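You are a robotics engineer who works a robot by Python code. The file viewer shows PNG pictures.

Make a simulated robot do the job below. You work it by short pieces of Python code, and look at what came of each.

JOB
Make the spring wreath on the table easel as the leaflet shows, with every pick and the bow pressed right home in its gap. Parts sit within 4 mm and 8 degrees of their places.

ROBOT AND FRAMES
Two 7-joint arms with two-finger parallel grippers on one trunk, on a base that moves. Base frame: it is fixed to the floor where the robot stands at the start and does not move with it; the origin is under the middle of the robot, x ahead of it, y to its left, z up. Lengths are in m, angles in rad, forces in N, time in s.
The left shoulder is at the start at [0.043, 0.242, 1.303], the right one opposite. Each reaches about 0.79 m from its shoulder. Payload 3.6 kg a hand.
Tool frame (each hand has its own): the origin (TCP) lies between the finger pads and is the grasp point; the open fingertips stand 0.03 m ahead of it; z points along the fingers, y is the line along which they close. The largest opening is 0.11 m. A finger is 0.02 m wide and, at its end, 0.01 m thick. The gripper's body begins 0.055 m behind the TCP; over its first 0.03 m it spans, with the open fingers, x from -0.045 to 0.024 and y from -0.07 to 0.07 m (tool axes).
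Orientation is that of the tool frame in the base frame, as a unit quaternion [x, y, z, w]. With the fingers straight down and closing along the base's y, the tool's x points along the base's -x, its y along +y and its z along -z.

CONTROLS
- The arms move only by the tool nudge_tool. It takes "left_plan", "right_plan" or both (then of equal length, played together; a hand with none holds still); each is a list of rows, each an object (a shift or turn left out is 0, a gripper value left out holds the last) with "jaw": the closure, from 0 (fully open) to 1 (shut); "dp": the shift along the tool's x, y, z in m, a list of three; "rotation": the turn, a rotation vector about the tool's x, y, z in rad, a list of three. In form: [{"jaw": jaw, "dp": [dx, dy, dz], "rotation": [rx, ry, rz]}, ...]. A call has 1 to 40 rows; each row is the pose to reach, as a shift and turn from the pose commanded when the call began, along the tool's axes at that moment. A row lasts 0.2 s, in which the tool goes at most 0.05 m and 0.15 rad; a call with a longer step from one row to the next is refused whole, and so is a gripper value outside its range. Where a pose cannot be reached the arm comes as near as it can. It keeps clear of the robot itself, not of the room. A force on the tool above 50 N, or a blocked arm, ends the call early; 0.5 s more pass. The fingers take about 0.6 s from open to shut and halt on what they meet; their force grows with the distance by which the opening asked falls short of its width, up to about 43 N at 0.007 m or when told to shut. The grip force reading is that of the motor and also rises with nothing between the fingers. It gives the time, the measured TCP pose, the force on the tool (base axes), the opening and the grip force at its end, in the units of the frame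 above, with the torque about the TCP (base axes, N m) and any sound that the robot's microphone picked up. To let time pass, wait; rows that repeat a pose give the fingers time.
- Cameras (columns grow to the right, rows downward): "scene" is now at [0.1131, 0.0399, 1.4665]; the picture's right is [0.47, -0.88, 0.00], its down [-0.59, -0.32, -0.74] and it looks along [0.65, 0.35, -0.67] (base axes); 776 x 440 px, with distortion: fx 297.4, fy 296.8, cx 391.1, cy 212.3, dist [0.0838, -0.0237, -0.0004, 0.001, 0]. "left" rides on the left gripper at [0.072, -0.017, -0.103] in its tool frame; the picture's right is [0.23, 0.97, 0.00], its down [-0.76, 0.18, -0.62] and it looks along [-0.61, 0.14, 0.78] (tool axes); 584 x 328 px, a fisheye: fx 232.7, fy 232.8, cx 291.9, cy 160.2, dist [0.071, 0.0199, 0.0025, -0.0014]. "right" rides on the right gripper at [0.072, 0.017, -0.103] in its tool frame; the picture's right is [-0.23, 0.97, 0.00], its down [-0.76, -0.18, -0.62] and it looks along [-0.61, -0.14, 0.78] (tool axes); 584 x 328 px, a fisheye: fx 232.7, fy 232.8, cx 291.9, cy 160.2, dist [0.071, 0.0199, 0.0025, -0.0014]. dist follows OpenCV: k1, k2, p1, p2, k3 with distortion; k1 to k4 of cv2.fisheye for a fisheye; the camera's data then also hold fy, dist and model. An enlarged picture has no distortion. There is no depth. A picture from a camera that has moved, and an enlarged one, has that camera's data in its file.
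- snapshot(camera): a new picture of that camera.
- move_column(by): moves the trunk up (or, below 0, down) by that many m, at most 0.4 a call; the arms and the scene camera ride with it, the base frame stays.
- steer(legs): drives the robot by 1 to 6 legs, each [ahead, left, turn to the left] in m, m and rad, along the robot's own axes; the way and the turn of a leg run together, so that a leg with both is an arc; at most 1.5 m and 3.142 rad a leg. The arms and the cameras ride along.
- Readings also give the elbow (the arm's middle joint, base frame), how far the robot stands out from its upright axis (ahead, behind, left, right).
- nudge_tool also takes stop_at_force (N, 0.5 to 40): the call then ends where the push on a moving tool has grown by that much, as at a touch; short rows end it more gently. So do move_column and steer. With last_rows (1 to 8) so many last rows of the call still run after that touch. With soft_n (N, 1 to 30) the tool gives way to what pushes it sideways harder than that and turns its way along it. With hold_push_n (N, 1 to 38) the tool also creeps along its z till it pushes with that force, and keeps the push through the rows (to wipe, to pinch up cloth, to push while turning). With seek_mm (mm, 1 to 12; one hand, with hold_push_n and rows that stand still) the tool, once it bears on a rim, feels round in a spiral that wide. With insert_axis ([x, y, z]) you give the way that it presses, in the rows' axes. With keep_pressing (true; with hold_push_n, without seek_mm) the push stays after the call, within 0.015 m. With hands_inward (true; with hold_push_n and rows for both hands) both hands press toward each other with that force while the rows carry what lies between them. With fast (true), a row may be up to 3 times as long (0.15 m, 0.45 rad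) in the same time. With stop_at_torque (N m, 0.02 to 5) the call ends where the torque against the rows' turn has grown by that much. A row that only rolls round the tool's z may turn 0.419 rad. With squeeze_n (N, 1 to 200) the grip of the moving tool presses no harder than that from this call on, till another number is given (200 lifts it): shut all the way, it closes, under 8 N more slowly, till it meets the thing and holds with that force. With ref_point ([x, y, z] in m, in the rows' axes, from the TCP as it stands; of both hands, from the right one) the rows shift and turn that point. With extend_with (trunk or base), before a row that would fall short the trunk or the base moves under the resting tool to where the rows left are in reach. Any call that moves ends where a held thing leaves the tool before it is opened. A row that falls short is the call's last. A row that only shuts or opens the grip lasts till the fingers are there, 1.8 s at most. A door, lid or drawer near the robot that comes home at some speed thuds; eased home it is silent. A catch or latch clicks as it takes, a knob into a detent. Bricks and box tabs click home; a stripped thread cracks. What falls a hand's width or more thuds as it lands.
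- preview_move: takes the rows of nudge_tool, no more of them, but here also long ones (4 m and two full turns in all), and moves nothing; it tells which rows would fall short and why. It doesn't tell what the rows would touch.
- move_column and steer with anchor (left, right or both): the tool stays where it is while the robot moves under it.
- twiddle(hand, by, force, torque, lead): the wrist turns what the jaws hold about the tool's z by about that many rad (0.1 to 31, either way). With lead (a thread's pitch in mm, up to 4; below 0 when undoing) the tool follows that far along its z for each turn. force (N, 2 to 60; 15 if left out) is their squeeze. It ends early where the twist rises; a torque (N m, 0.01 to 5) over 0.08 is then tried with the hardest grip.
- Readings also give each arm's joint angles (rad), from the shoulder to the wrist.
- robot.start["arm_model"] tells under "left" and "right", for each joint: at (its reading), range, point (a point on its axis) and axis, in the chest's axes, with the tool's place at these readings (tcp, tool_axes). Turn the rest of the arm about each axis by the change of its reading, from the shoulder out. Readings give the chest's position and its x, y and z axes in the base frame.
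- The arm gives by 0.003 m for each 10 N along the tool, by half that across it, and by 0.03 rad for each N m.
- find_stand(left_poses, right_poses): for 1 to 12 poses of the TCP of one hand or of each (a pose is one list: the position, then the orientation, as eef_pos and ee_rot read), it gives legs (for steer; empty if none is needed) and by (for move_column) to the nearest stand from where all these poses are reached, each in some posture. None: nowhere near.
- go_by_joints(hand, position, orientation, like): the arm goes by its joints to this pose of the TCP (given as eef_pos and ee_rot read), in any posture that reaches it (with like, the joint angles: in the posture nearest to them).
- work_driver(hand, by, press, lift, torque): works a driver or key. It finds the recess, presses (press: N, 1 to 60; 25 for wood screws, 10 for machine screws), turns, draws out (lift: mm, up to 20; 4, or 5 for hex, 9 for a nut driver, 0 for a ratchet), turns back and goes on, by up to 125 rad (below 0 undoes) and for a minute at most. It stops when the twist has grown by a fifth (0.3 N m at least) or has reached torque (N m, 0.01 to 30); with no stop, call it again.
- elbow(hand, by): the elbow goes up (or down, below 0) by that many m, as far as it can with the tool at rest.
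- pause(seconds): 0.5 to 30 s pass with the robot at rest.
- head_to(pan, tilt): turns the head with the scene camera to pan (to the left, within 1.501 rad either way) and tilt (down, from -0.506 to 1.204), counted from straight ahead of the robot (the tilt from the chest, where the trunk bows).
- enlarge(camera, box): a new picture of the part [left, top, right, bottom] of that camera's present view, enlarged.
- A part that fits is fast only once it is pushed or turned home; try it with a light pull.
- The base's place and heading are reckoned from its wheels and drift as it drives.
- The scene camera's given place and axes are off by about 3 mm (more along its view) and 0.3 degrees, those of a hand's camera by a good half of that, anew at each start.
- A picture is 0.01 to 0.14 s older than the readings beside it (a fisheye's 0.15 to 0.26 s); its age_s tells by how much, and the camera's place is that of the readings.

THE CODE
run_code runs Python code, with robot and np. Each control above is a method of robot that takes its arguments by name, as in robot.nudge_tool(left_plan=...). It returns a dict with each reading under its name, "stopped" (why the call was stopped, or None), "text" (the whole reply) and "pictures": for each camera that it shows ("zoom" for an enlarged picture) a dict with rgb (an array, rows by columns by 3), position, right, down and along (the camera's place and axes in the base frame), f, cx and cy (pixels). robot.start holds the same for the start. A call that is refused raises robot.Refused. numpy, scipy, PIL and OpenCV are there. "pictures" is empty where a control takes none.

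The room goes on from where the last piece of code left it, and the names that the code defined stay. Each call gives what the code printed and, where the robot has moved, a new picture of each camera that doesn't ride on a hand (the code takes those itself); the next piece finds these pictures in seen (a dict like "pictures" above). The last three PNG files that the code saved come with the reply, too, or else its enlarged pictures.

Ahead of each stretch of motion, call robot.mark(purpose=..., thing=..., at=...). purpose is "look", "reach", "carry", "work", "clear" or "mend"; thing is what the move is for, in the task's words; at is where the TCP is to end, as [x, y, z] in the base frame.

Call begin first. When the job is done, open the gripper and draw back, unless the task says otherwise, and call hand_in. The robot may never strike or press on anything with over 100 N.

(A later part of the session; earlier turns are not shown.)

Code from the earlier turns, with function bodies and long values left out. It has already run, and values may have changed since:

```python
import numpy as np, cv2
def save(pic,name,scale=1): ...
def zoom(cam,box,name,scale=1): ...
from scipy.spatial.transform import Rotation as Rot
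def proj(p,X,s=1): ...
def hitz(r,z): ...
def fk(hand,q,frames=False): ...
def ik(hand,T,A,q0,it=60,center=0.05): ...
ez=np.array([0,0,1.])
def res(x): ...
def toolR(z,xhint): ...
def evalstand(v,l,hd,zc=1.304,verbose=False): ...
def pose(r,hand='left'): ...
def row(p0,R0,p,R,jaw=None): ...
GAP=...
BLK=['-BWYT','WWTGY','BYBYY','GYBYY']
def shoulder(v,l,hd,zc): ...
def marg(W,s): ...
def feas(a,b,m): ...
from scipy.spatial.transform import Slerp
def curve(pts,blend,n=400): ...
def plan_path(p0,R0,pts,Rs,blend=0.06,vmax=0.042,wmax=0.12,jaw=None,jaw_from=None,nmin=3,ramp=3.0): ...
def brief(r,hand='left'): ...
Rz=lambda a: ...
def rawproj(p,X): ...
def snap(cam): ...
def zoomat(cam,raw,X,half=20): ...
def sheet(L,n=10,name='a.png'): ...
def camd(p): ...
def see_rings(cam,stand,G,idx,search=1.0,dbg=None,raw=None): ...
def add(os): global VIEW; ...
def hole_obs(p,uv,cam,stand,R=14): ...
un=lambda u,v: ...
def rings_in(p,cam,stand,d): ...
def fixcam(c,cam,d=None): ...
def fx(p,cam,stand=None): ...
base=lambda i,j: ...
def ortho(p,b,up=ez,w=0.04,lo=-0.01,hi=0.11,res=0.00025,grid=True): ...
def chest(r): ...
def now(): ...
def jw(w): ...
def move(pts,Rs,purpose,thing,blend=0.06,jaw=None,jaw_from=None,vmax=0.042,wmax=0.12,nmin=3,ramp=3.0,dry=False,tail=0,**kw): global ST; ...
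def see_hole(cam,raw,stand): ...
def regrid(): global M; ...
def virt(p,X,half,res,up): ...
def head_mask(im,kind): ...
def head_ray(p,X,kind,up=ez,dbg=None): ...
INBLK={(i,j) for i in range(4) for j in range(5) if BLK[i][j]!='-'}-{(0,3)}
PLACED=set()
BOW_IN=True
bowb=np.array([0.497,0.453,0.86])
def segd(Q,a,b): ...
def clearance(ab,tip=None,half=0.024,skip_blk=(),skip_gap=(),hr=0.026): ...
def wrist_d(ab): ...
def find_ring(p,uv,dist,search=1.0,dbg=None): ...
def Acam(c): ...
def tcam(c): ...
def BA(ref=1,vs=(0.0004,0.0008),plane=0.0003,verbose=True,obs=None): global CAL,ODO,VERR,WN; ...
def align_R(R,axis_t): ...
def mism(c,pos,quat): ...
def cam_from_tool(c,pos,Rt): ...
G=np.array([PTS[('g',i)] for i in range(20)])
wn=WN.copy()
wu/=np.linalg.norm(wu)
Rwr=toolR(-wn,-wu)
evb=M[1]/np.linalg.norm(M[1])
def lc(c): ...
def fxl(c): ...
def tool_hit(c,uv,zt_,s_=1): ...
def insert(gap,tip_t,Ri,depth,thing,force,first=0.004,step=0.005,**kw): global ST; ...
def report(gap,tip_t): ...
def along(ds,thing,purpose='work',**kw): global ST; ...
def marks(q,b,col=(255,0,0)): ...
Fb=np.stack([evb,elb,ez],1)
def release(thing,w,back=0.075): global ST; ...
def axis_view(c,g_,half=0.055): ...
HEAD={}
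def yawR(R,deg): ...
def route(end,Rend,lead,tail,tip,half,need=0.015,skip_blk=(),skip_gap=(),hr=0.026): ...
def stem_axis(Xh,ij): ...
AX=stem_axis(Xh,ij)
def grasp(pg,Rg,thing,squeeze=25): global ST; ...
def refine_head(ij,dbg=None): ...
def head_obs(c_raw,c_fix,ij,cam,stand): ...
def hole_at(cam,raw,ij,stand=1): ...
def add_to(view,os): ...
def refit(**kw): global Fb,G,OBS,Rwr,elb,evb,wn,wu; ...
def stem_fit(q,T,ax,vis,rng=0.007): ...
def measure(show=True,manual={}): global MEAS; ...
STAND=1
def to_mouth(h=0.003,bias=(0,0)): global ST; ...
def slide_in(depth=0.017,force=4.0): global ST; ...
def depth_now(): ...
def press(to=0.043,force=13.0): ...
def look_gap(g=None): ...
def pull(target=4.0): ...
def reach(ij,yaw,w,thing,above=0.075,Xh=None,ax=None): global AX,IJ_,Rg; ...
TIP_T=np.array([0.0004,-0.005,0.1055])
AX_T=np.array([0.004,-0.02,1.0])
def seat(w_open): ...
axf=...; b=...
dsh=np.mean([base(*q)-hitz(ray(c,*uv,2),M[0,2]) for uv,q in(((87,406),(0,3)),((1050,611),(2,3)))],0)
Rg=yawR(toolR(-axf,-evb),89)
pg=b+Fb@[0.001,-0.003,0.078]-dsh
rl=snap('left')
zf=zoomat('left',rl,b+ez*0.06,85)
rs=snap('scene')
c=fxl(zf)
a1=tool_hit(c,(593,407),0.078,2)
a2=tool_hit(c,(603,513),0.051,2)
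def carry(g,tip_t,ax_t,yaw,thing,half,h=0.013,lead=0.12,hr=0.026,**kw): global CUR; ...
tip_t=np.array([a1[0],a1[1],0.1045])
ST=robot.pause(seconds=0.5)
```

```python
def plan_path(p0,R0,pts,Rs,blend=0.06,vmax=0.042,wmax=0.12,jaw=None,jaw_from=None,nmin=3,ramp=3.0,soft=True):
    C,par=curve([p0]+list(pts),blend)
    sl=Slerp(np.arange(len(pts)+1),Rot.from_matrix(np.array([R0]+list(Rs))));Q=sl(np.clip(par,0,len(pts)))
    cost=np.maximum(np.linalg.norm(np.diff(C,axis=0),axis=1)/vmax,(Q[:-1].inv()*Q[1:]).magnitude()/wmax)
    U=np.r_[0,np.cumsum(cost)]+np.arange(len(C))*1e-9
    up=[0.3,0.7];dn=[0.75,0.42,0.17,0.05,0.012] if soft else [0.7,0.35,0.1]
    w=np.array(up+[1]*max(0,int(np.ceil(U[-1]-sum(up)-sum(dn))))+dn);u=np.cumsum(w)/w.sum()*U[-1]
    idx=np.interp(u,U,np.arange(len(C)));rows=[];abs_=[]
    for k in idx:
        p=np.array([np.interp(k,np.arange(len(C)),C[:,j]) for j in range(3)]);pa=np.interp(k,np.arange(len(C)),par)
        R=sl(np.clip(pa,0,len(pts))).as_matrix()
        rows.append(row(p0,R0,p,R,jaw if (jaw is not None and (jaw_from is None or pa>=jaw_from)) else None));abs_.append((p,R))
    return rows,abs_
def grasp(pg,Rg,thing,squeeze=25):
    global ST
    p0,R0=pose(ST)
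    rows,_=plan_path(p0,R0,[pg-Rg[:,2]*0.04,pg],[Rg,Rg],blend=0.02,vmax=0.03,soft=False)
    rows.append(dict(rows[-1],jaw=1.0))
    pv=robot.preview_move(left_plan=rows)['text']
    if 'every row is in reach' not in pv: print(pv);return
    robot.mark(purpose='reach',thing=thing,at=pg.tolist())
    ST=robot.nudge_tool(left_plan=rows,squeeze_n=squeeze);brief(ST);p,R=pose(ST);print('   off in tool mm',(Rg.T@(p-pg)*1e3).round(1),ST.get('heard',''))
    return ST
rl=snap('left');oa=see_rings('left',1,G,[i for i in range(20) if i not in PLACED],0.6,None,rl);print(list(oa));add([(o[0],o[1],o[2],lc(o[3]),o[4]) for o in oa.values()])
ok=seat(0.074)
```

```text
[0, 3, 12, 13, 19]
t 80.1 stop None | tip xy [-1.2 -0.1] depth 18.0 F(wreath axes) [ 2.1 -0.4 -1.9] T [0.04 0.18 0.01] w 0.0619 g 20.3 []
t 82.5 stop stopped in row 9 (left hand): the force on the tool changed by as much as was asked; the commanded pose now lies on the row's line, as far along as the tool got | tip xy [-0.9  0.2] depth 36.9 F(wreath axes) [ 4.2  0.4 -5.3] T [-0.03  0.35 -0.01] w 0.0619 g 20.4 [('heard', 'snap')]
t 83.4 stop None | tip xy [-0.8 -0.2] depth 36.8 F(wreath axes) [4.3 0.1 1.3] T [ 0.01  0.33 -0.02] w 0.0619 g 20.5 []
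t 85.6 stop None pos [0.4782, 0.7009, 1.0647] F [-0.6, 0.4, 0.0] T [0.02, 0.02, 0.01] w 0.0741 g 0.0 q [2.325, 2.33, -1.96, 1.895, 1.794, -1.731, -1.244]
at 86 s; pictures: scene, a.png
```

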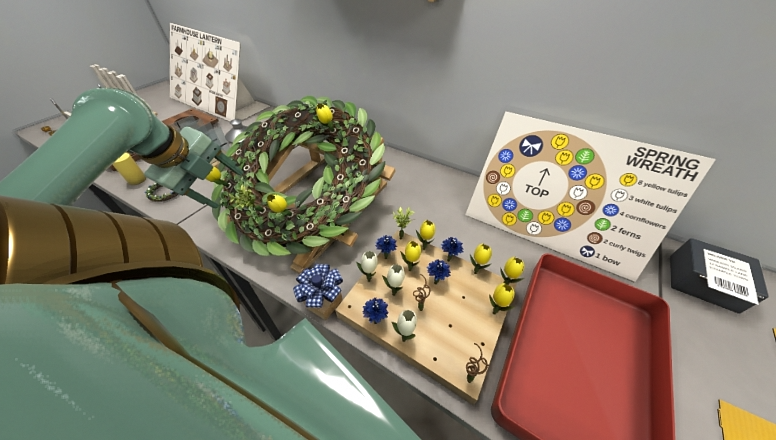

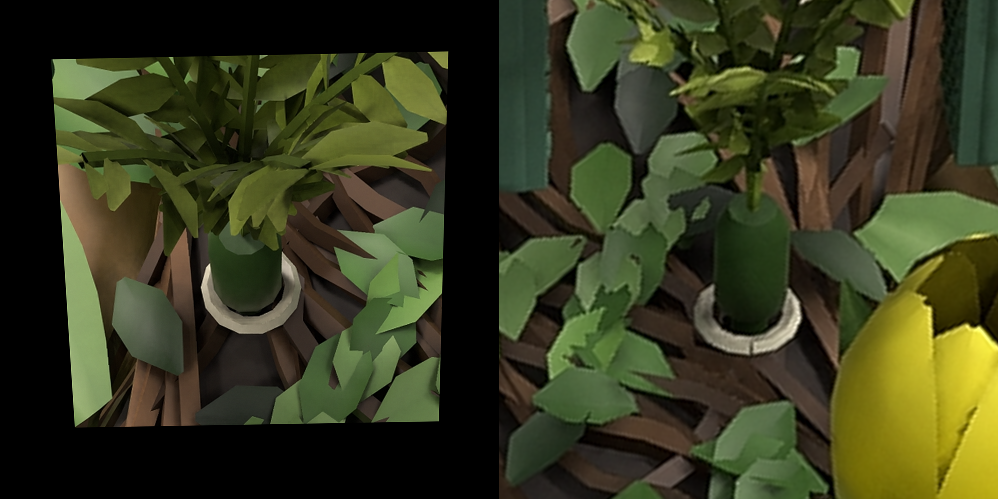

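```python
def cloud(kind):
    """spheres (forward, left, height over the block, radius) that bound a pick"""
    if kind in 'YW': return np.array([[.003,0,z,.0185] for z in(.06,.07,.08)]+[[-.010,s_*.025,.066,.003] for s_ in(-1,1)]+[[-.005,s_*.017,.045,.005] for s_ in(-1,1)])
    if kind=='B': return np.array([[.014*np.cos(a),.014*np.sin(a),.054,.013] for a in np.arange(0,6.28,0.52)]+[[0,0,.06,.015]])
    if kind=='G':
        E_=np.array([[-30.6,-5.4,83],[32.4,-2.6,91],[22.3,-24,89],[28.7,18.8,82],[10.7,-34.5,84],[-5,24,94],[-8,-30,80],[-20,-20,84],[-20,16,92],[14,25,85]])/1e3
        return np.array([list((1-t)*np.array([0,0,.035])+t*e)+[.004] for e in E_ for t in(.4,.7,1)])
    if kind=='T': return np.array([[0,0,z,.018] for z in(.05,.07,.09)]+[[.02,.018,.102,.003],[.0,-.02,.095,.005],[.025,.005,.095,.005]])
    if kind=='X': return np.array([[.045*np.cos(a),.045*np.sin(a),.04,.02] for a in np.arange(0,6.28,0.4)]+[[0,0,.06,.015]])
def finger_clear(obst,yaw,w,ztcp,off=(0,0)):
    a=np.radians(90-yaw);u=np.array([np.cos(a),np.sin(a)]);t=np.array([-u[1],u[0]]);best=1
    if not len(obst): return 1
    d=obst[:,:2]-off;U,T_,Z=np.abs(d@u),np.abs(d@t),obst[:,2]
    for y0,y1,z0,z1,hx in((w/2,w/2+.0115,ztcp-.03,ztcp-.012,.0105),(w/2,w/2+.017,ztcp-.012,ztcp+.06,.012)):
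        dist=np.sqrt(np.maximum(0,np.maximum(y0-U,U-y1))**2+np.maximum(0,T_-hx)**2+np.maximum(0,np.maximum(z0-Z,Z-z1))**2)-obst[:,3];best=min(best,dist.min())
    return best
SPIN={}
def obst_gap(g):
    L=[]
    for k in PLACED:
        d=G[k]-G[g];c=cloud(GAP[k][0]).copy();c[:,:2]=c[:,:2]@Rz(np.radians(-SPIN.get(k,0)))[:2,:2].T;c[:,0]+=d@wu;c[:,1]+=d@np.cross(wn,wu);L.append(c)
    return np.vstack(L)
def obst_blk(ij):
    L=[np.zeros((0,4))]
    for k in INBLK-{ij}: c=cloud(BLK[k[0]][k[1]]).copy();c[:,0]+=(k[0]-ij[0])*.075+.001;c[:,1]-=(k[1]-ij[1])*.068;L.append(c)
    if BOW_IN: c=cloud('X').copy();c[:,:2]+=(Fb.T@(bowb-base(*ij)))[:2];L.append(c)
    return np.vstack(L)
YAWS=list(range(0,166,15))
def scan(ij,g,w,ztcp):
    print('yaw  ',YAWS);print('block',ij,[round(finger_clear(obst_blk(ij),y,w,ztcp)*1e3) for y in YAWS]);print('gap  ',g,[round(finger_clear(obst_gap(g),y,w,ztcp)*1e3) for y in YAWS])
def pull(target=4.0):
    F=float(-np.array(ST['left_ft_force'])@wn);d=np.clip((target-F)*0.0004+0.0015,0.003,0.007)
    along([-d*0.6,-d,-d,-d],CUR['thing']);report(G[CUR['g']],CUR['tip']);F=float(-np.array(ST.get('left_mean force',ST['left_ft_force']))@wn)
    return F,depth_now()
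scan((2,4),12,0.05,0.079)
def fetch_tulip(ij,g,yaw=105,yaw_gap=None):
    thing={'Y':'yellow tulip','W':'white tulip'}[BLK[ij[0]][ij[1]]];assert BLK[ij[0]][ij[1]]==GAP[g][0] and g not in PLACED
    if not reach(ij,yaw,0.050,thing): return
    dbg=[];Xh=refine_head(ij,dbg)
    if np.linalg.norm(Xh-HEAD[ij])>0.0045: sheet(dbg,1);print('head not where expected');return
    grasp(Xh+AX*0.010,Rg,thing);INBLK.discard(ij)
    if not 0.033<ST['left_gripper_width']<0.041: print('odd width');save(snap('left'),'a.png',2);return
    SPIN[g]=(yaw_gap or yaw)-yaw
    if carry(g,TIP_T,AX_T,yaw_gap or yaw,thing,0.019): measure()
TIP_T=np.array([0.0,-0.0048,0.106])
fetch_tulip((2,4),12)
```

```text
yaw   [0, 15, 30, 45, 60, 75, 90, 105, 120, 135, 150, 165]
block (2, 4) [51, 41, 32, 25, 20, 17, 18, 17, 20, 25, 32, 42]
gap   12 [4, 13, 20, 27, 29, 22, 14, 4, -1, -4, -3, -4]
route 0.64 m 20 rows [(9, 19), ((2, 4), 20), (11, 21), ((3, 4), 25)] (np.float64(0.285), np.float64(0.474))
t 89.8 stop None pos [0.72, 0.1477, 1.0] F [0.2, -0.5, -0.3] T [-0.01, 0.0, -0.02] w 0.0497 g 0.1 q [1.669, 0.335, -1.984, 1.538, 2.028, -1.382, -0.084]
   off mm [1.8 0.3 0. ] mrad [ 0.1 -2.   2.1] 20 rows
head refined by [ 2.5 -1.2  0. ] [36. 40.]
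t 92.2 stop None pos [0.7202, 0.145, 0.9369] F [-0.9, 0.3, 1.0] T [-0.01, 0.06, 0.01] w 0.0374 g 24.8 q [1.529, 0.281, -2.019, 1.415, 1.915, -1.279, -0.143]
   off in tool mm [-1.2  0.4 -1.9] 
route 0.89 m 26 rows [(11, 17), (9, 20), ((2, 2), 36), ((3, 4), 36)] (np.float64(0.292), np.float64(0.482))
t 97.9 stop None pos [0.449, 0.7516, 1.0219] F [-0.2, 0.0, 0.6] T [0.01, -0.02, -0.04] w 0.0374 g 24.8 q [2.459, 2.396, -1.986, 1.662, 1.735, -1.703, -1.801]
   off mm [ 0.2  1.6 -1.8] mrad [ 5.6 -1.4 -1.5] 26 rows
  left rings [np.int64(13), np.int64(15)] shift [ 1.  -0.1  0.6] fit [226. 238.] 1.64
  scene rings [np.int64(12), np.int64(10), np.int64(15), np.int64(16), np.int64(8)] shift [-0.1  0.2  0.3] fit [251. 242.] 1.73
  tip from gap (wreath axes) mm [ -2.2   1.5 -11.1] miss [0.5 0.5] tip in tool [  0.1  -2.5 106.1]
at 98 s; pictures: scene, a.png
```

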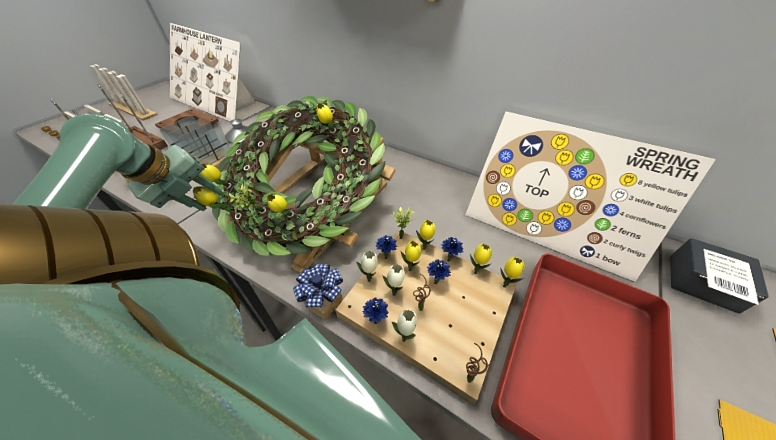

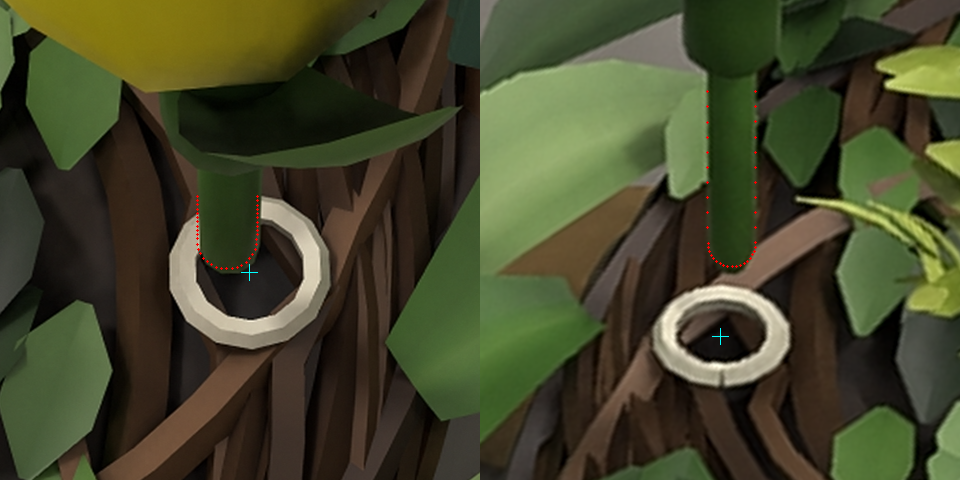

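```python
ok=seat(0.046)
for ij in ((2,2),(3,2),(2,0)): scan(ij,13,0.064,0.068)
```

```text
t 99.8 stop None | tip xy [-1.2 -2.1] depth 15.8 F(wreath axes) [-0.3  0.3 -1.7] T [ 0.08 -0.04 -0.03] w 0.0373 g 24.2 []
t 102.2 stop stopped in row 10 (left hand): the force on the tool changed by as much as was asked; the commanded pose now lies on the row's line, as far along as the tool got | tip xy [-0.7 -0.7] depth 33.5 F(wreath axes) [ 0.2  0.9 -5.4] T [-0.05  0.08  0.03] w 0.0374 g 24.1 [('heard', 'snap')]
t 103.1 stop None | tip xy [-0.7 -0.6] depth 32.5 F(wreath axes) [ 0.1 -0.8  7. ] T [ 0.05 -0.03 -0.03] w 0.0374 g 24.3 []
t 105.7 stop None pos [0.4352, 0.7472, 1.0516] F [0.2, 0.1, 0.3] T [-0.03, 0.05, 0.0] w 0.046 g 0.1 q [2.272, 2.377, -1.881, 1.731, 1.845, -1.67, -1.765]
yaw   [0, 15, 30, 45, 60, 75, 90, 105, 120, 135, 150, 165]
block (2, 2) [-3, -1, 4, 15, 4, -1, -5, -5, 3, 9, -1, -3]
gap   13 [-2, -2, 2, -1, -4, -4, -3, 7, 14, 4, -3, -3]
yaw   [0, 15, 30, 45, 60, 75, 90, 105, 120, 135, 150, 165]
block (3, 2) [-3, -3, -1, 9, 2, -3, -2, -3, 2, 9, -1, -3]
gap   13 [-2, -2, 2, -1, -4, -4, -3, 7, 14, 4, -3, -3]
yaw   [0, 15, 30, 45, 60, 75, 90, 105, 120, 135, 150, 165]
block (2, 0) [-3, -3, -1, 9, 4, 1, -4, -4, 2, 10, 4, -1]
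gap   13 [-2, -2, 2, -1, -4, -4, -3, 7, 14, 4, -3, -3]
at 106 s; pictures: scene, a.png
```

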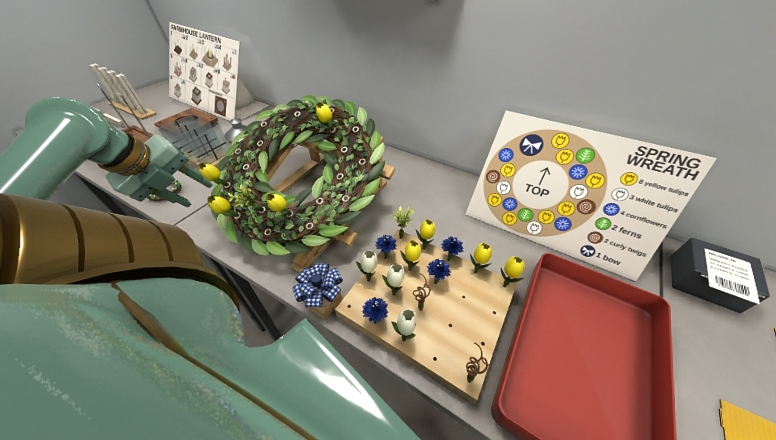

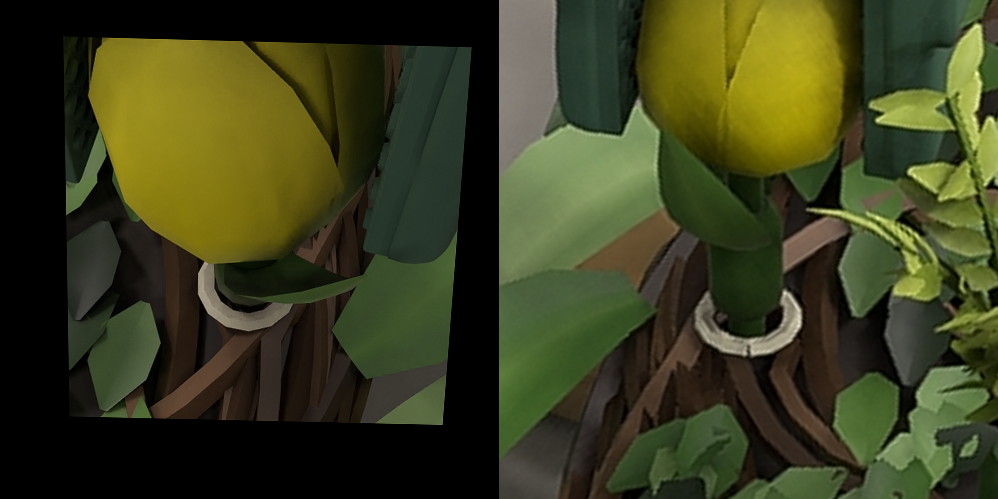

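```python
def seats(gs,name='a.png',cam='scene'):
    raw=snap(cam);L=[]
    for g in gs:
        z=zoomat(cam,raw,G[g]+wn*0.02,30)
        if z is None: continue
        c=fx(lc(z) if cam=='left' else z,cam,STAND);q=virt(c,G[g]+wn*0.01,0.02,0.0001,wn);im=q['rgb'];cv2.putText(im,str(g),(5,22),0,0.8,(255,255,0),2)
        for h in (0,0.02): u=proj(q,G[g]+wn*h);cv2.line(im,(0,int(u[1])),(60,int(u[1])),(255,0,0),1)
        L.append(im)
    sheet(L,min(5,len(L)),name)
def head_h(g):
    raw=snap('scene');c=fx(zoomat('scene',raw,G[g]+wn*0.06,30),'scene',STAND);r_,sz=head_ray(c,G[g]+wn*0.062,'Y',wn);o_,d_=r_
    a=G[g]+wu*0.0028;t=np.linalg.lstsq(np.stack([wn,-d_],1),o_-a,rcond=None)[0];return round(t[0]*1e3,1),(sz*1e3).round()
seats([14,1,9,11,12]);print([(g,head_h(g)) for g in (14,1,9,12)])
```

```text
[(14, (np.float64(61.9), array([36., 50.]))), (1, (np.float64(60.4), array([38., 50.]))), (9, (np.float64(60.7), array([37., 47.]))), (12, (np.float64(63.1), array([37., 49.])))]
at 106 s; pictures: a.png
```

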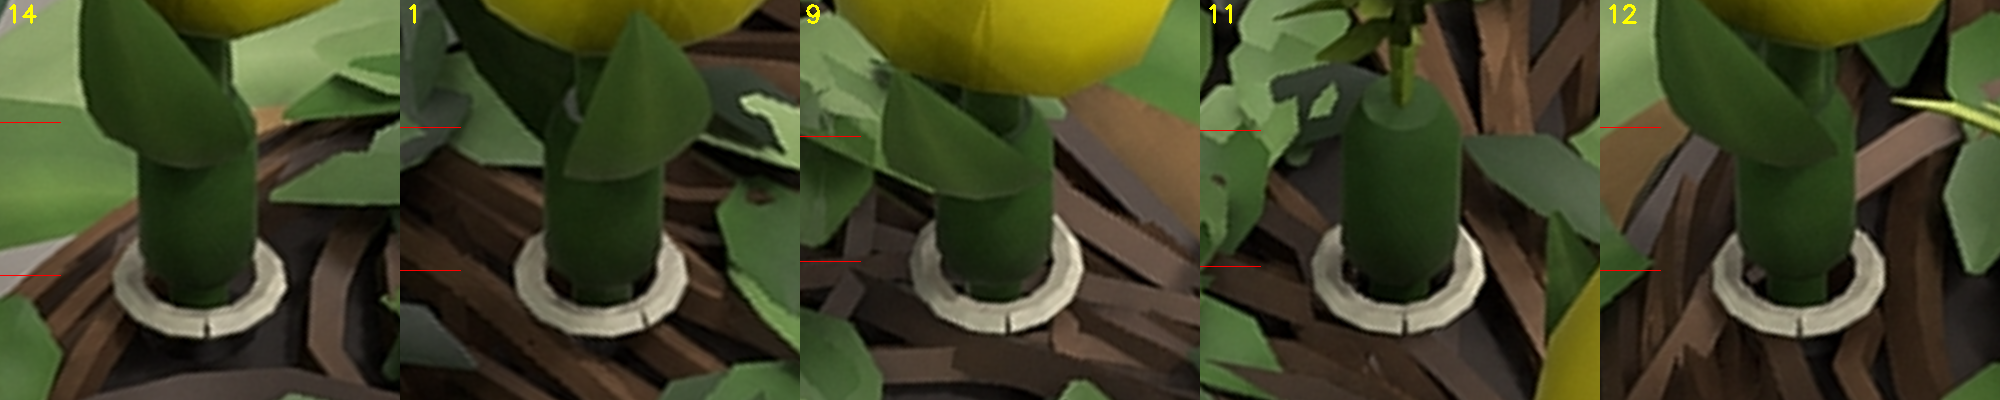

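```python
def pull(target=2.5):
    F=float(-np.array(ST['left_ft_force'])@wn);d=np.clip((target-F)*0.0004+0.0005,0.0015,0.0045)
    along([-d*0.6,-d,-d,-d],CUR['thing']);report(G[CUR['g']],CUR['tip']);F=float(-np.array(ST.get('left_mean force',ST['left_ft_force']))@wn)
    return F,depth_now()
p0,R0=pose(ST);pg=G[12]-wn*0.0315-R0@CUR['tip'];print((Rwr.T@(pg-p0)*1e3).round(1))
rows,_=plan_path(p0,R0,[pg+wn*0.04,pg],[R0,R0],blend=0.02,vmax=0.03,soft=False);rows.append(dict(rows[-1],jaw=1.0))
robot.mark(purpose='mend',thing='yellow tulip',at=pg.tolist());ST=robot.nudge_tool(left_plan=rows,squeeze_n=25);report(G[12],CUR['tip'])
along([0.002,0.004,0.006,0.008,0.010,0.012],'yellow tulip',purpose='mend',stop_at_force=14.0);report(G[12],CUR['tip'])
seats([14,12],'b.png')
release('yellow tulip',0.046);seats([14,1,9,11,12]);print([(g,head_h(g)) for g in (14,12)])
```

```text
[ 0.8  1.2 75.5]
t 107.8 stop None | tip xy [0.3 0.8] depth 31.6 F(wreath axes) [ 0.1  0.5 -1.1] T [-0.01 -0.02  0.02] w 0.037 g 23.9 []
t 109.4 stop stopped in row 5 (left hand): the force on the tool changed by as much as was asked; the commanded pose now lies on the row's line, as far along as the tool got | tip xy [0.8 0.2] depth 31.3 F(wreath axes) [ 1.8  0.8 -5.1] T [-0.02  0.13 -0.  ] w 0.037 g 24.3 []
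t 111.9 stop None pos [0.434, 0.7453, 1.0491] F [0.3, -0.4, 0.2] T [0.02, -0.01, 0.02] w 0.0458 g 0.1 q [2.278, 2.382, -1.888, 1.73, 1.838, -1.66, -1.775]
[(14, (np.float64(62.0), array([37., 50.]))), (12, (np.float64(61.8), array([37., 49.])))]
at 112 s; pictures: scene, b.png, a.png
```

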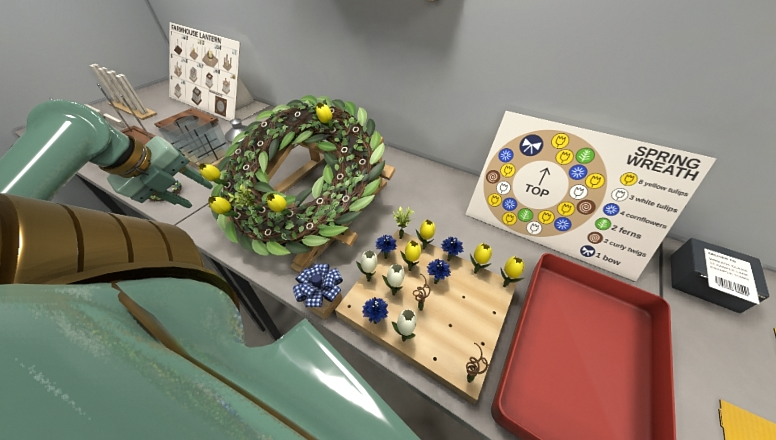

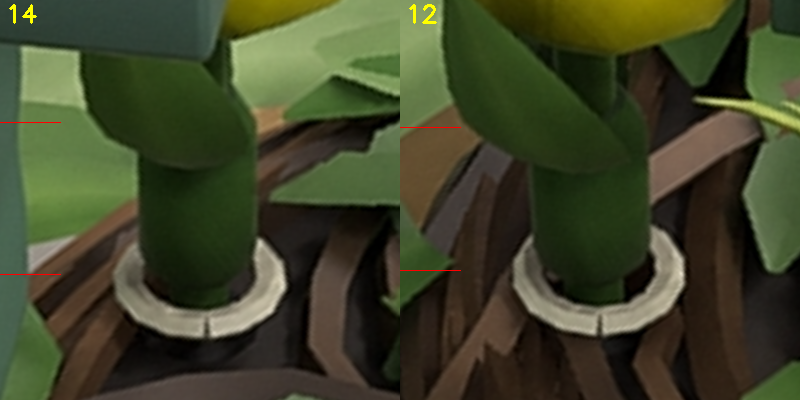

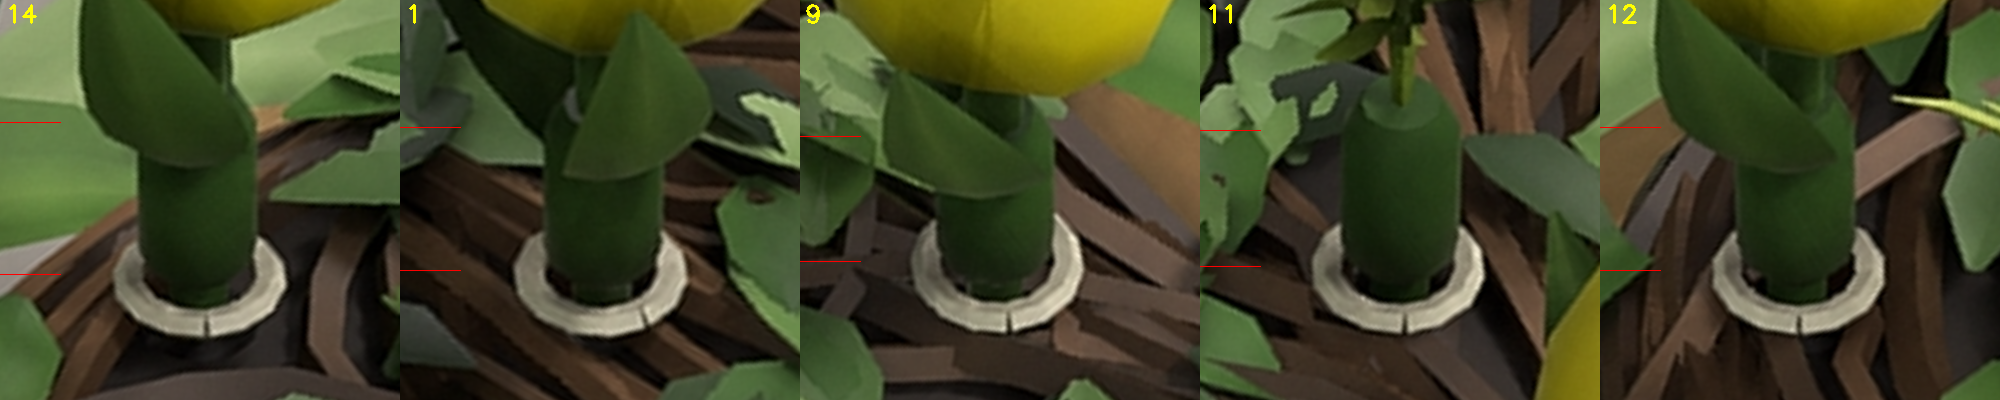

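```python
def fetch_blue(ij,g,yaw,yaw_gap,carry_on=True):
    assert BLK[ij[0]][ij[1]]==GAP[g][0]=='B' and g not in PLACED
    ax=ez+Fb@[0.01,-0.005,0];ax/=np.linalg.norm(ax)
    if not reach(ij,yaw,0.066,'cornflower',above=0.085,ax=ax): return
    dbg=[];Xh=refine_head(ij,dbg);sheet(dbg,1,'b.png')
    if np.linalg.norm(Xh-HEAD[ij])>0.0045: print('head not where expected');return
    grasp(Xh+AX*0.013,Rg,'cornflower');INBLK.discard(ij);SPIN[g]=yaw_gap-yaw
    if not(carry_on and 0.044<ST['left_gripper_width']<0.057): zoom('left',[215,30,385,200],'c',1);return
    if carry(g,TIP_B,np.array([0,0,1.]),yaw_gap,'cornflower',0.026,lead=0.13): measure()
TIP_B=np.array([0.,0,0.094])
fetch_blue((2,2),13,133,120,carry_on=False)
```

```text
route 0.57 m 19 rows [(11, 16), (9, 16), (12, 20), ((2, 2), 35)] (np.float64(0.302), np.float64(0.42))
t 115.9 stop None pos [0.6925, 0.2816, 0.9922] F [0.0, -0.7, -0.1] T [0.03, -0.02, -0.01] w 0.0656 g 0.0 q [1.703, 0.724, -2.063, 1.796, 1.906, -1.335, -0.703]
   off mm [-0.4  1.8 -2.1] mrad [-2.7  1.   1.6] 19 rows
head refined by [ 2.8 -0.1  0. ] [53. 51.]
t 118.8 stop None pos [0.6955, 0.2795, 0.9229] F [-0.7, 0.7, 0.7] T [0.01, -0.01, 0.03] w 0.0396 g 15.1 q [1.562, 0.656, -2.091, 1.665, 1.789, -1.208, -0.766]
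   off in tool mm [-0.4  1.  -0.6] 
c 3.04 times; it has an f, cx and cy of its own (584, 584, 3) 707.0 262.0 453.2
at 119 s; pictures: scene, b.png, c.png
```

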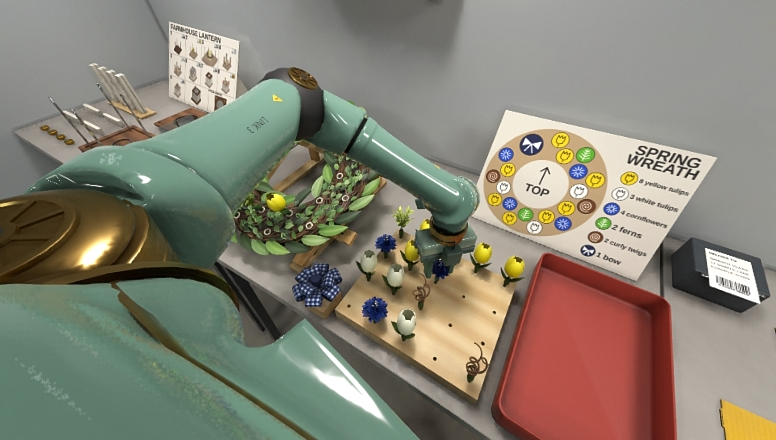

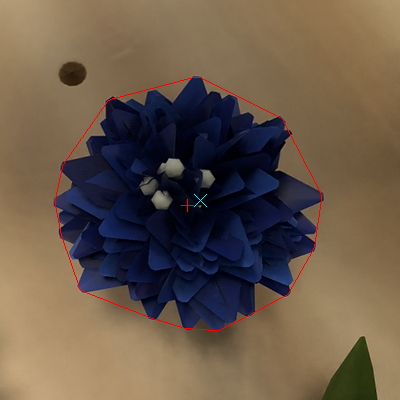

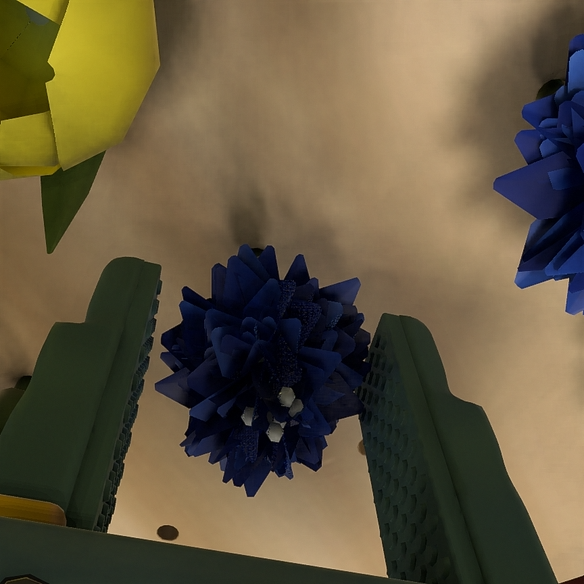

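```python
ST=robot.pause(seconds=0.5);brief(ST);zc=zoom('left',[215,30,385,200],'c',2)
```

```text
t 119.3 stop None pos [0.695, 0.2795, 0.9234] F [-0.7, -0.3, -0.1] T [0.01, -0.03, 0.01] w 0.0329 g 10.8 q [1.564, 0.656, -2.093, 1.672, 1.784, -1.21, -0.756]
c 3.04 times; it has an f, cx and cy of its own (584, 584, 3) 707.0 262.0 453.2
at 119 s; pictures: scene, c.png
```

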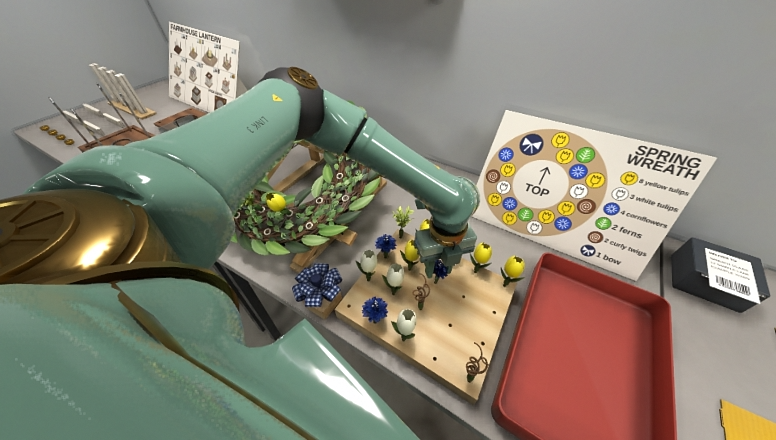

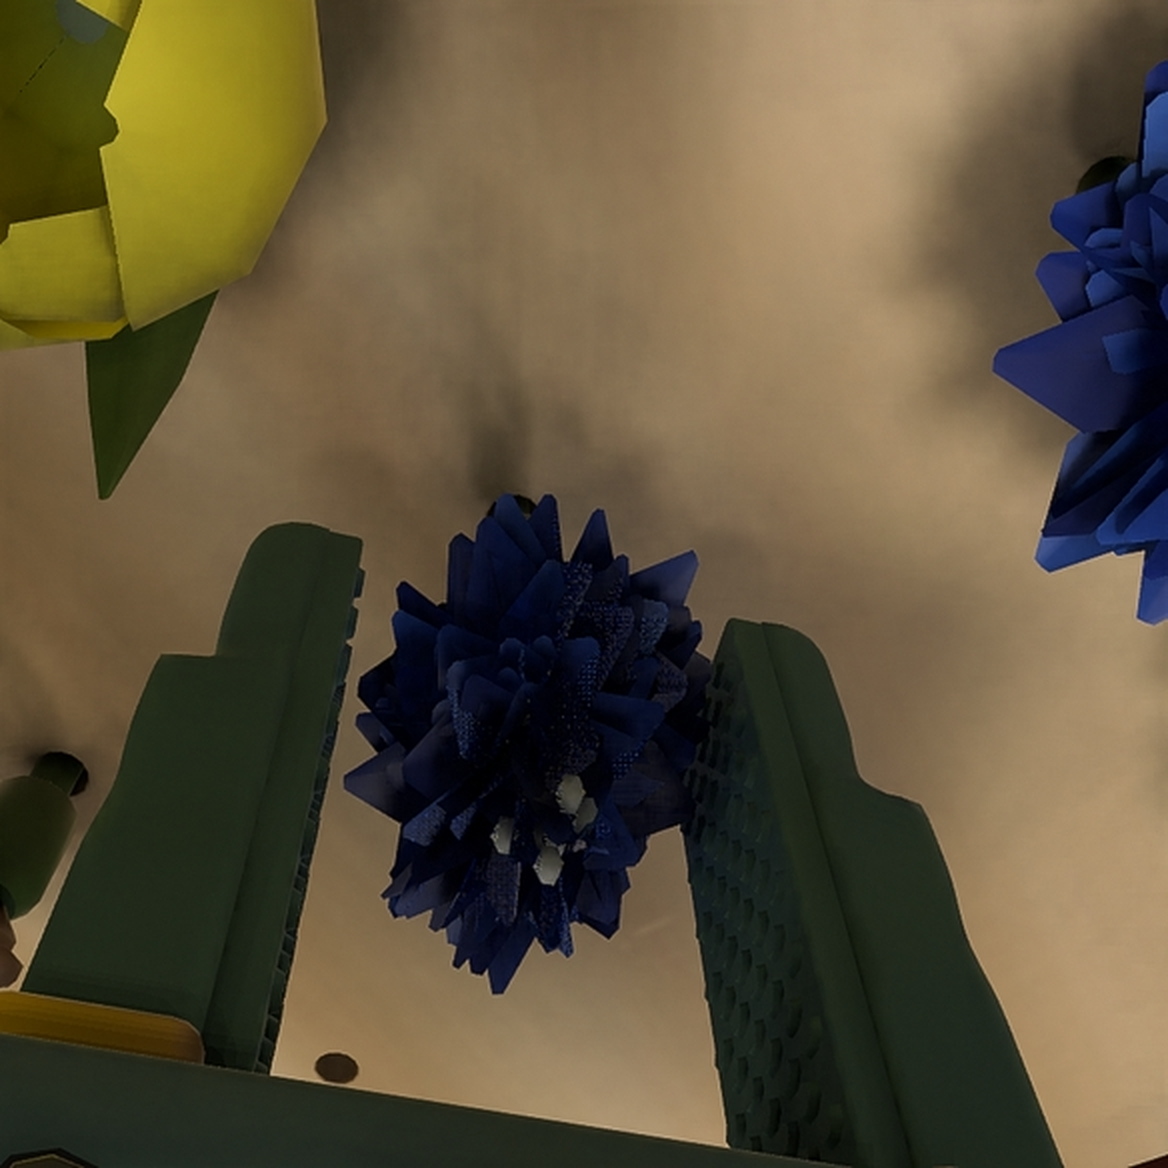

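```python
p0,R0=pose(ST)
robot.mark(purpose='mend',thing='cornflower',at=p0.tolist())
ST=robot.nudge_tool(left_plan=[{'jaw':jw(0.062)}]*3);brief(ST);print(ST.get('heard'))
zc=zoom('left',[215,30,385,200],'c',2)
```

```text
t 120.2 stop None pos [0.6954, 0.2793, 0.923] F [-0.3, -0.4, -0.4] T [0.02, 0.02, 0.02] w 0.0617 g 0.0 q [1.564, 0.654, -2.093, 1.669, 1.784, -1.21, -0.757]
None
c 3.04 times; it has an f, cx and cy of its own (584, 584, 3) 707.0 262.0 453.2
at 120 s; pictures: scene, c.png
```

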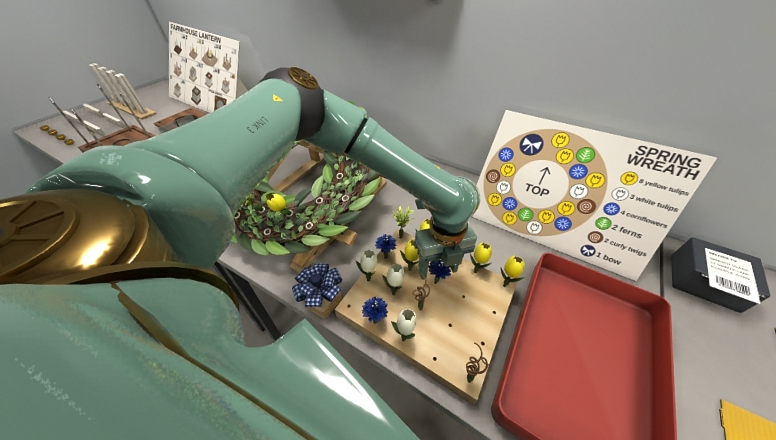

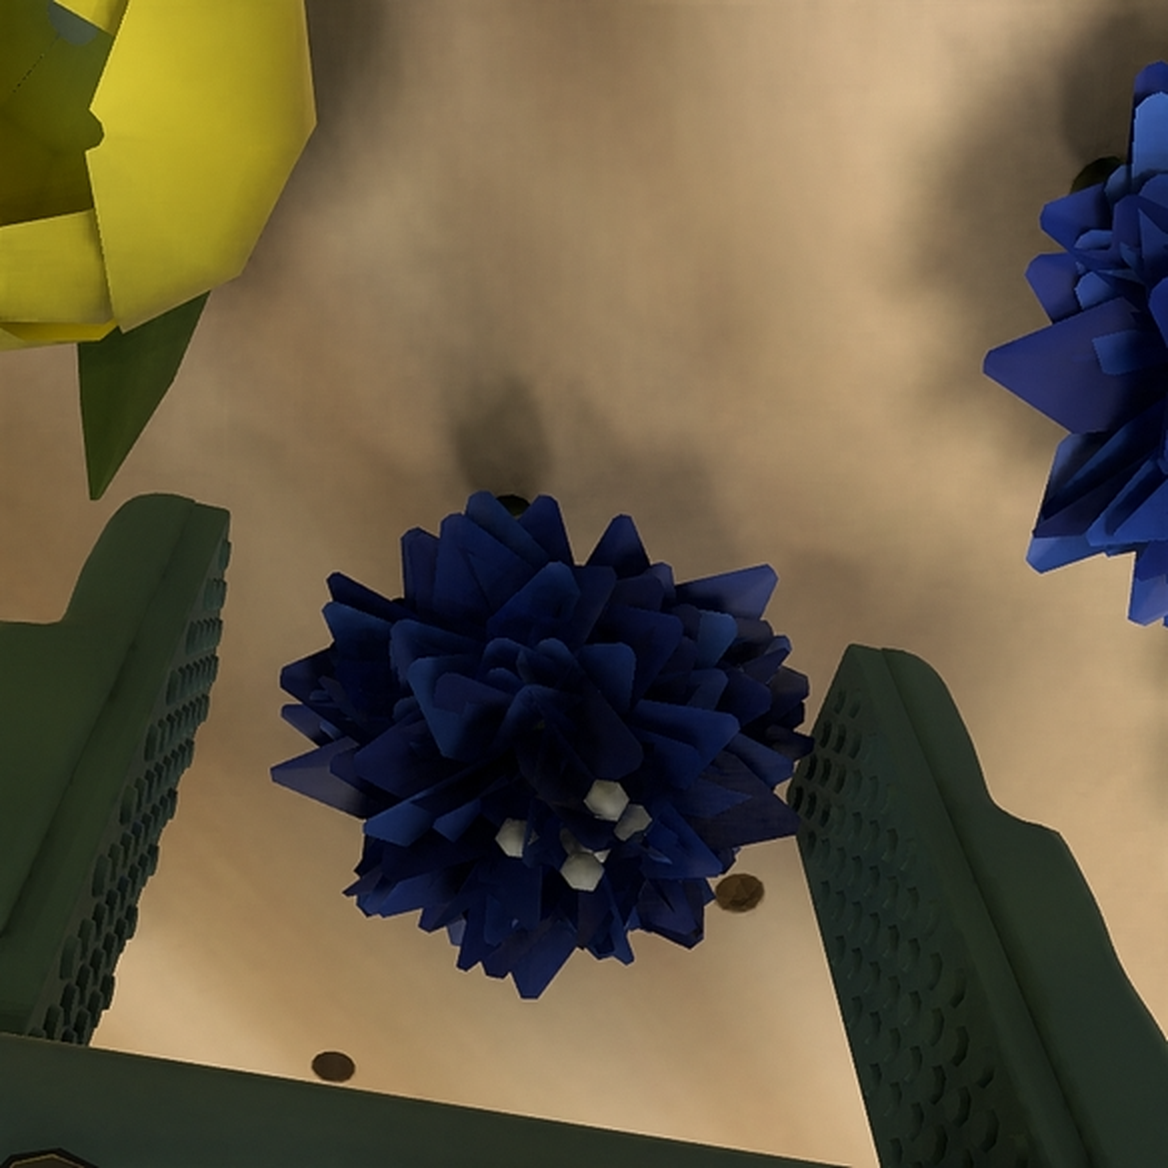

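```python
robot.mark(purpose='reach',thing='cornflower',at=p0.tolist())
ST=robot.nudge_tool(left_plan=[{'jaw':jw(0.036)}]*3);brief(ST)
ST=robot.pause(seconds=0.7);brief(ST)
zc=zoom('left',[215,30,385,200],'c',1)
```

```text
t 121.7 stop None pos [0.6955, 0.2795, 0.9245] F [0.6, 0.0, -0.1] T [0.01, 0.02, -0.03] w 0.0375 g 9.8 q [1.564, 0.654, -2.091, 1.669, 1.787, -1.211, -0.759]
t 122.4 stop None pos [0.6943, 0.2798, 0.9243] F [1.4, 0.0, 0.1] T [-0.06, -0.06, -0.02] w 0.0362 g 4.3 q [1.562, 0.656, -2.093, 1.674, 1.78, -1.21, -0.756]
c 3.04 times; it has an f, cx and cy of its own (584, 584, 3) 707.0 262.0 453.2
at 122 s; pictures: scene, c.png
```

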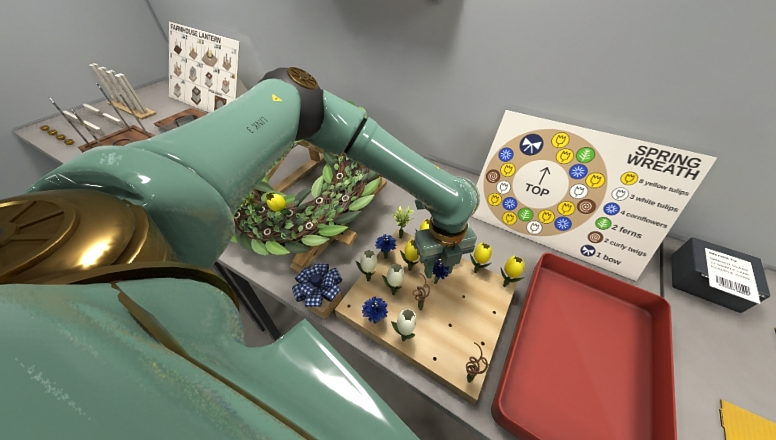

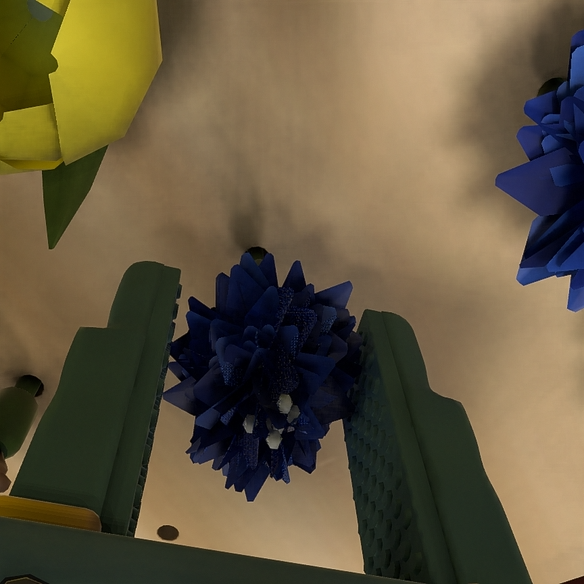

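```python
ST=robot.nudge_tool(left_plan=[{'jaw':jw(0.018)}]*3,squeeze_n=12);brief(ST);print(ST.get('heard'))
ST=robot.pause(seconds=0.7);brief(ST);print(ST.get('heard'))
zc=zoom('left',[215,30,385,200],'c',2)
```

```text
t 123.7 stop None pos [0.6948, 0.2806, 0.9246] F [-0.2, -0.9, 0.4] T [-0.04, -0.03, 0.0] w 0.0321 g 7.9 q [1.562, 0.658, -2.091, 1.67, 1.782, -1.208, -0.759]
None
t 124.4 stop None pos [0.6959, 0.2804, 0.9228] F [0.0, 0.3, 0.6] T [0.01, -0.02, 0.0] w 0.0308 g 8.5 q [1.56, 0.658, -2.089, 1.669, 1.782, -1.208, -0.761]
None
c 3.04 times; it has an f, cx and cy of its own (584, 584, 3) 707.0 262.0 453.2
at 124 s; pictures: scene, c.png
```

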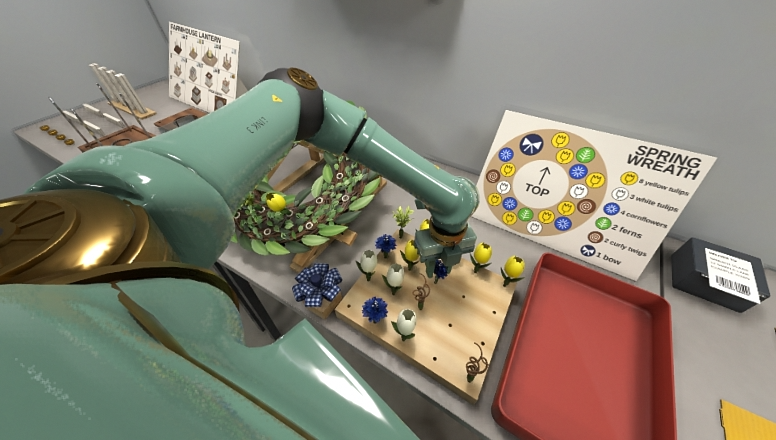

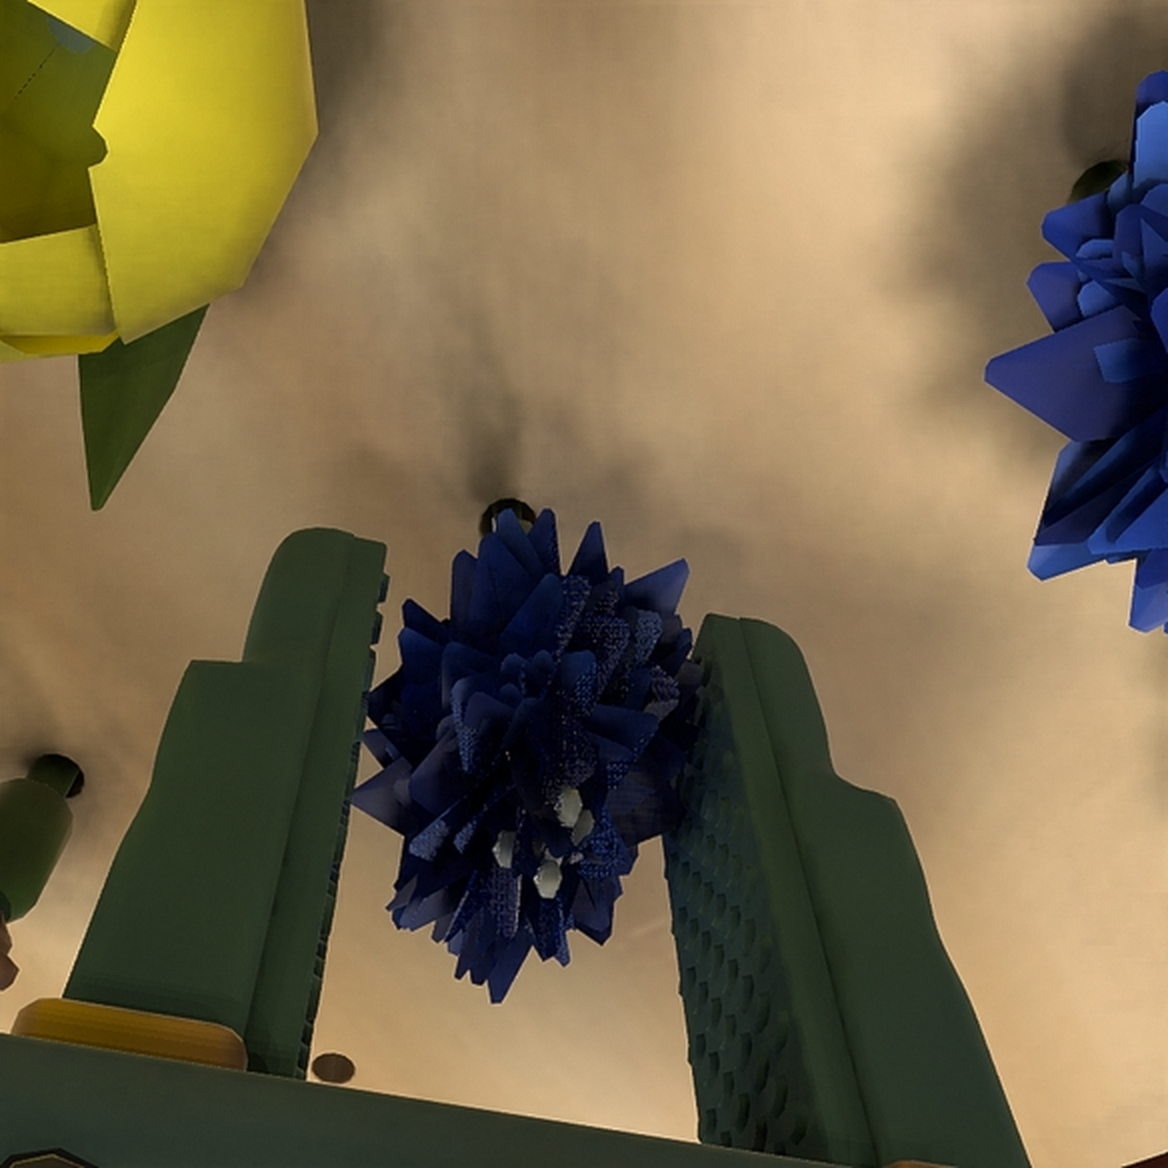

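```python
a1=tool_hit(fxl(zc),(507,522),0.067,2);print(a1*1e3)
TIP_B=np.array([0.001,-0.0015,0.094])
if carry(13,TIP_B,np.array([0,-0.01,1.]),120,'cornflower',0.016,lead=0.13): measure()
```

```text
[-1.7624 -2.1358 67.    ]
route 0.73 m 23 rows [('wreath', 19), (11, 19), (12, 22), (14, 26)] (np.float64(0.384), np.float64(0.483))
t 129.2 stop None pos [0.5011, 0.781, 1.038] F [0.0, -0.7, 0.0] T [0.0, 0.02, -0.02] w 0.0309 g 8.4 q [2.283, 2.122, -2.065, 1.484, 1.822, -1.454, -2.08]
   off mm [-3.  -0.4  0.7] mrad [4.2 2.7 7.5] 23 rows
  left rings [np.int64(13), np.int64(15)] shift [-1.4  0.1  0.9] fit [256. 178.] 1.17
  scene rings [np.int64(15), np.int64(16), np.int64(10), np.int64(17), np.int64(7)] shift [0.  0.3 0.1] fit [216. 184.] 1.05
  tip from gap (wreath axes) mm [  5.8  -1.  -26.3] miss [0. 0.] tip in tool [-2.  -3.3 82.6]
at 129 s; pictures: scene, a.png
```

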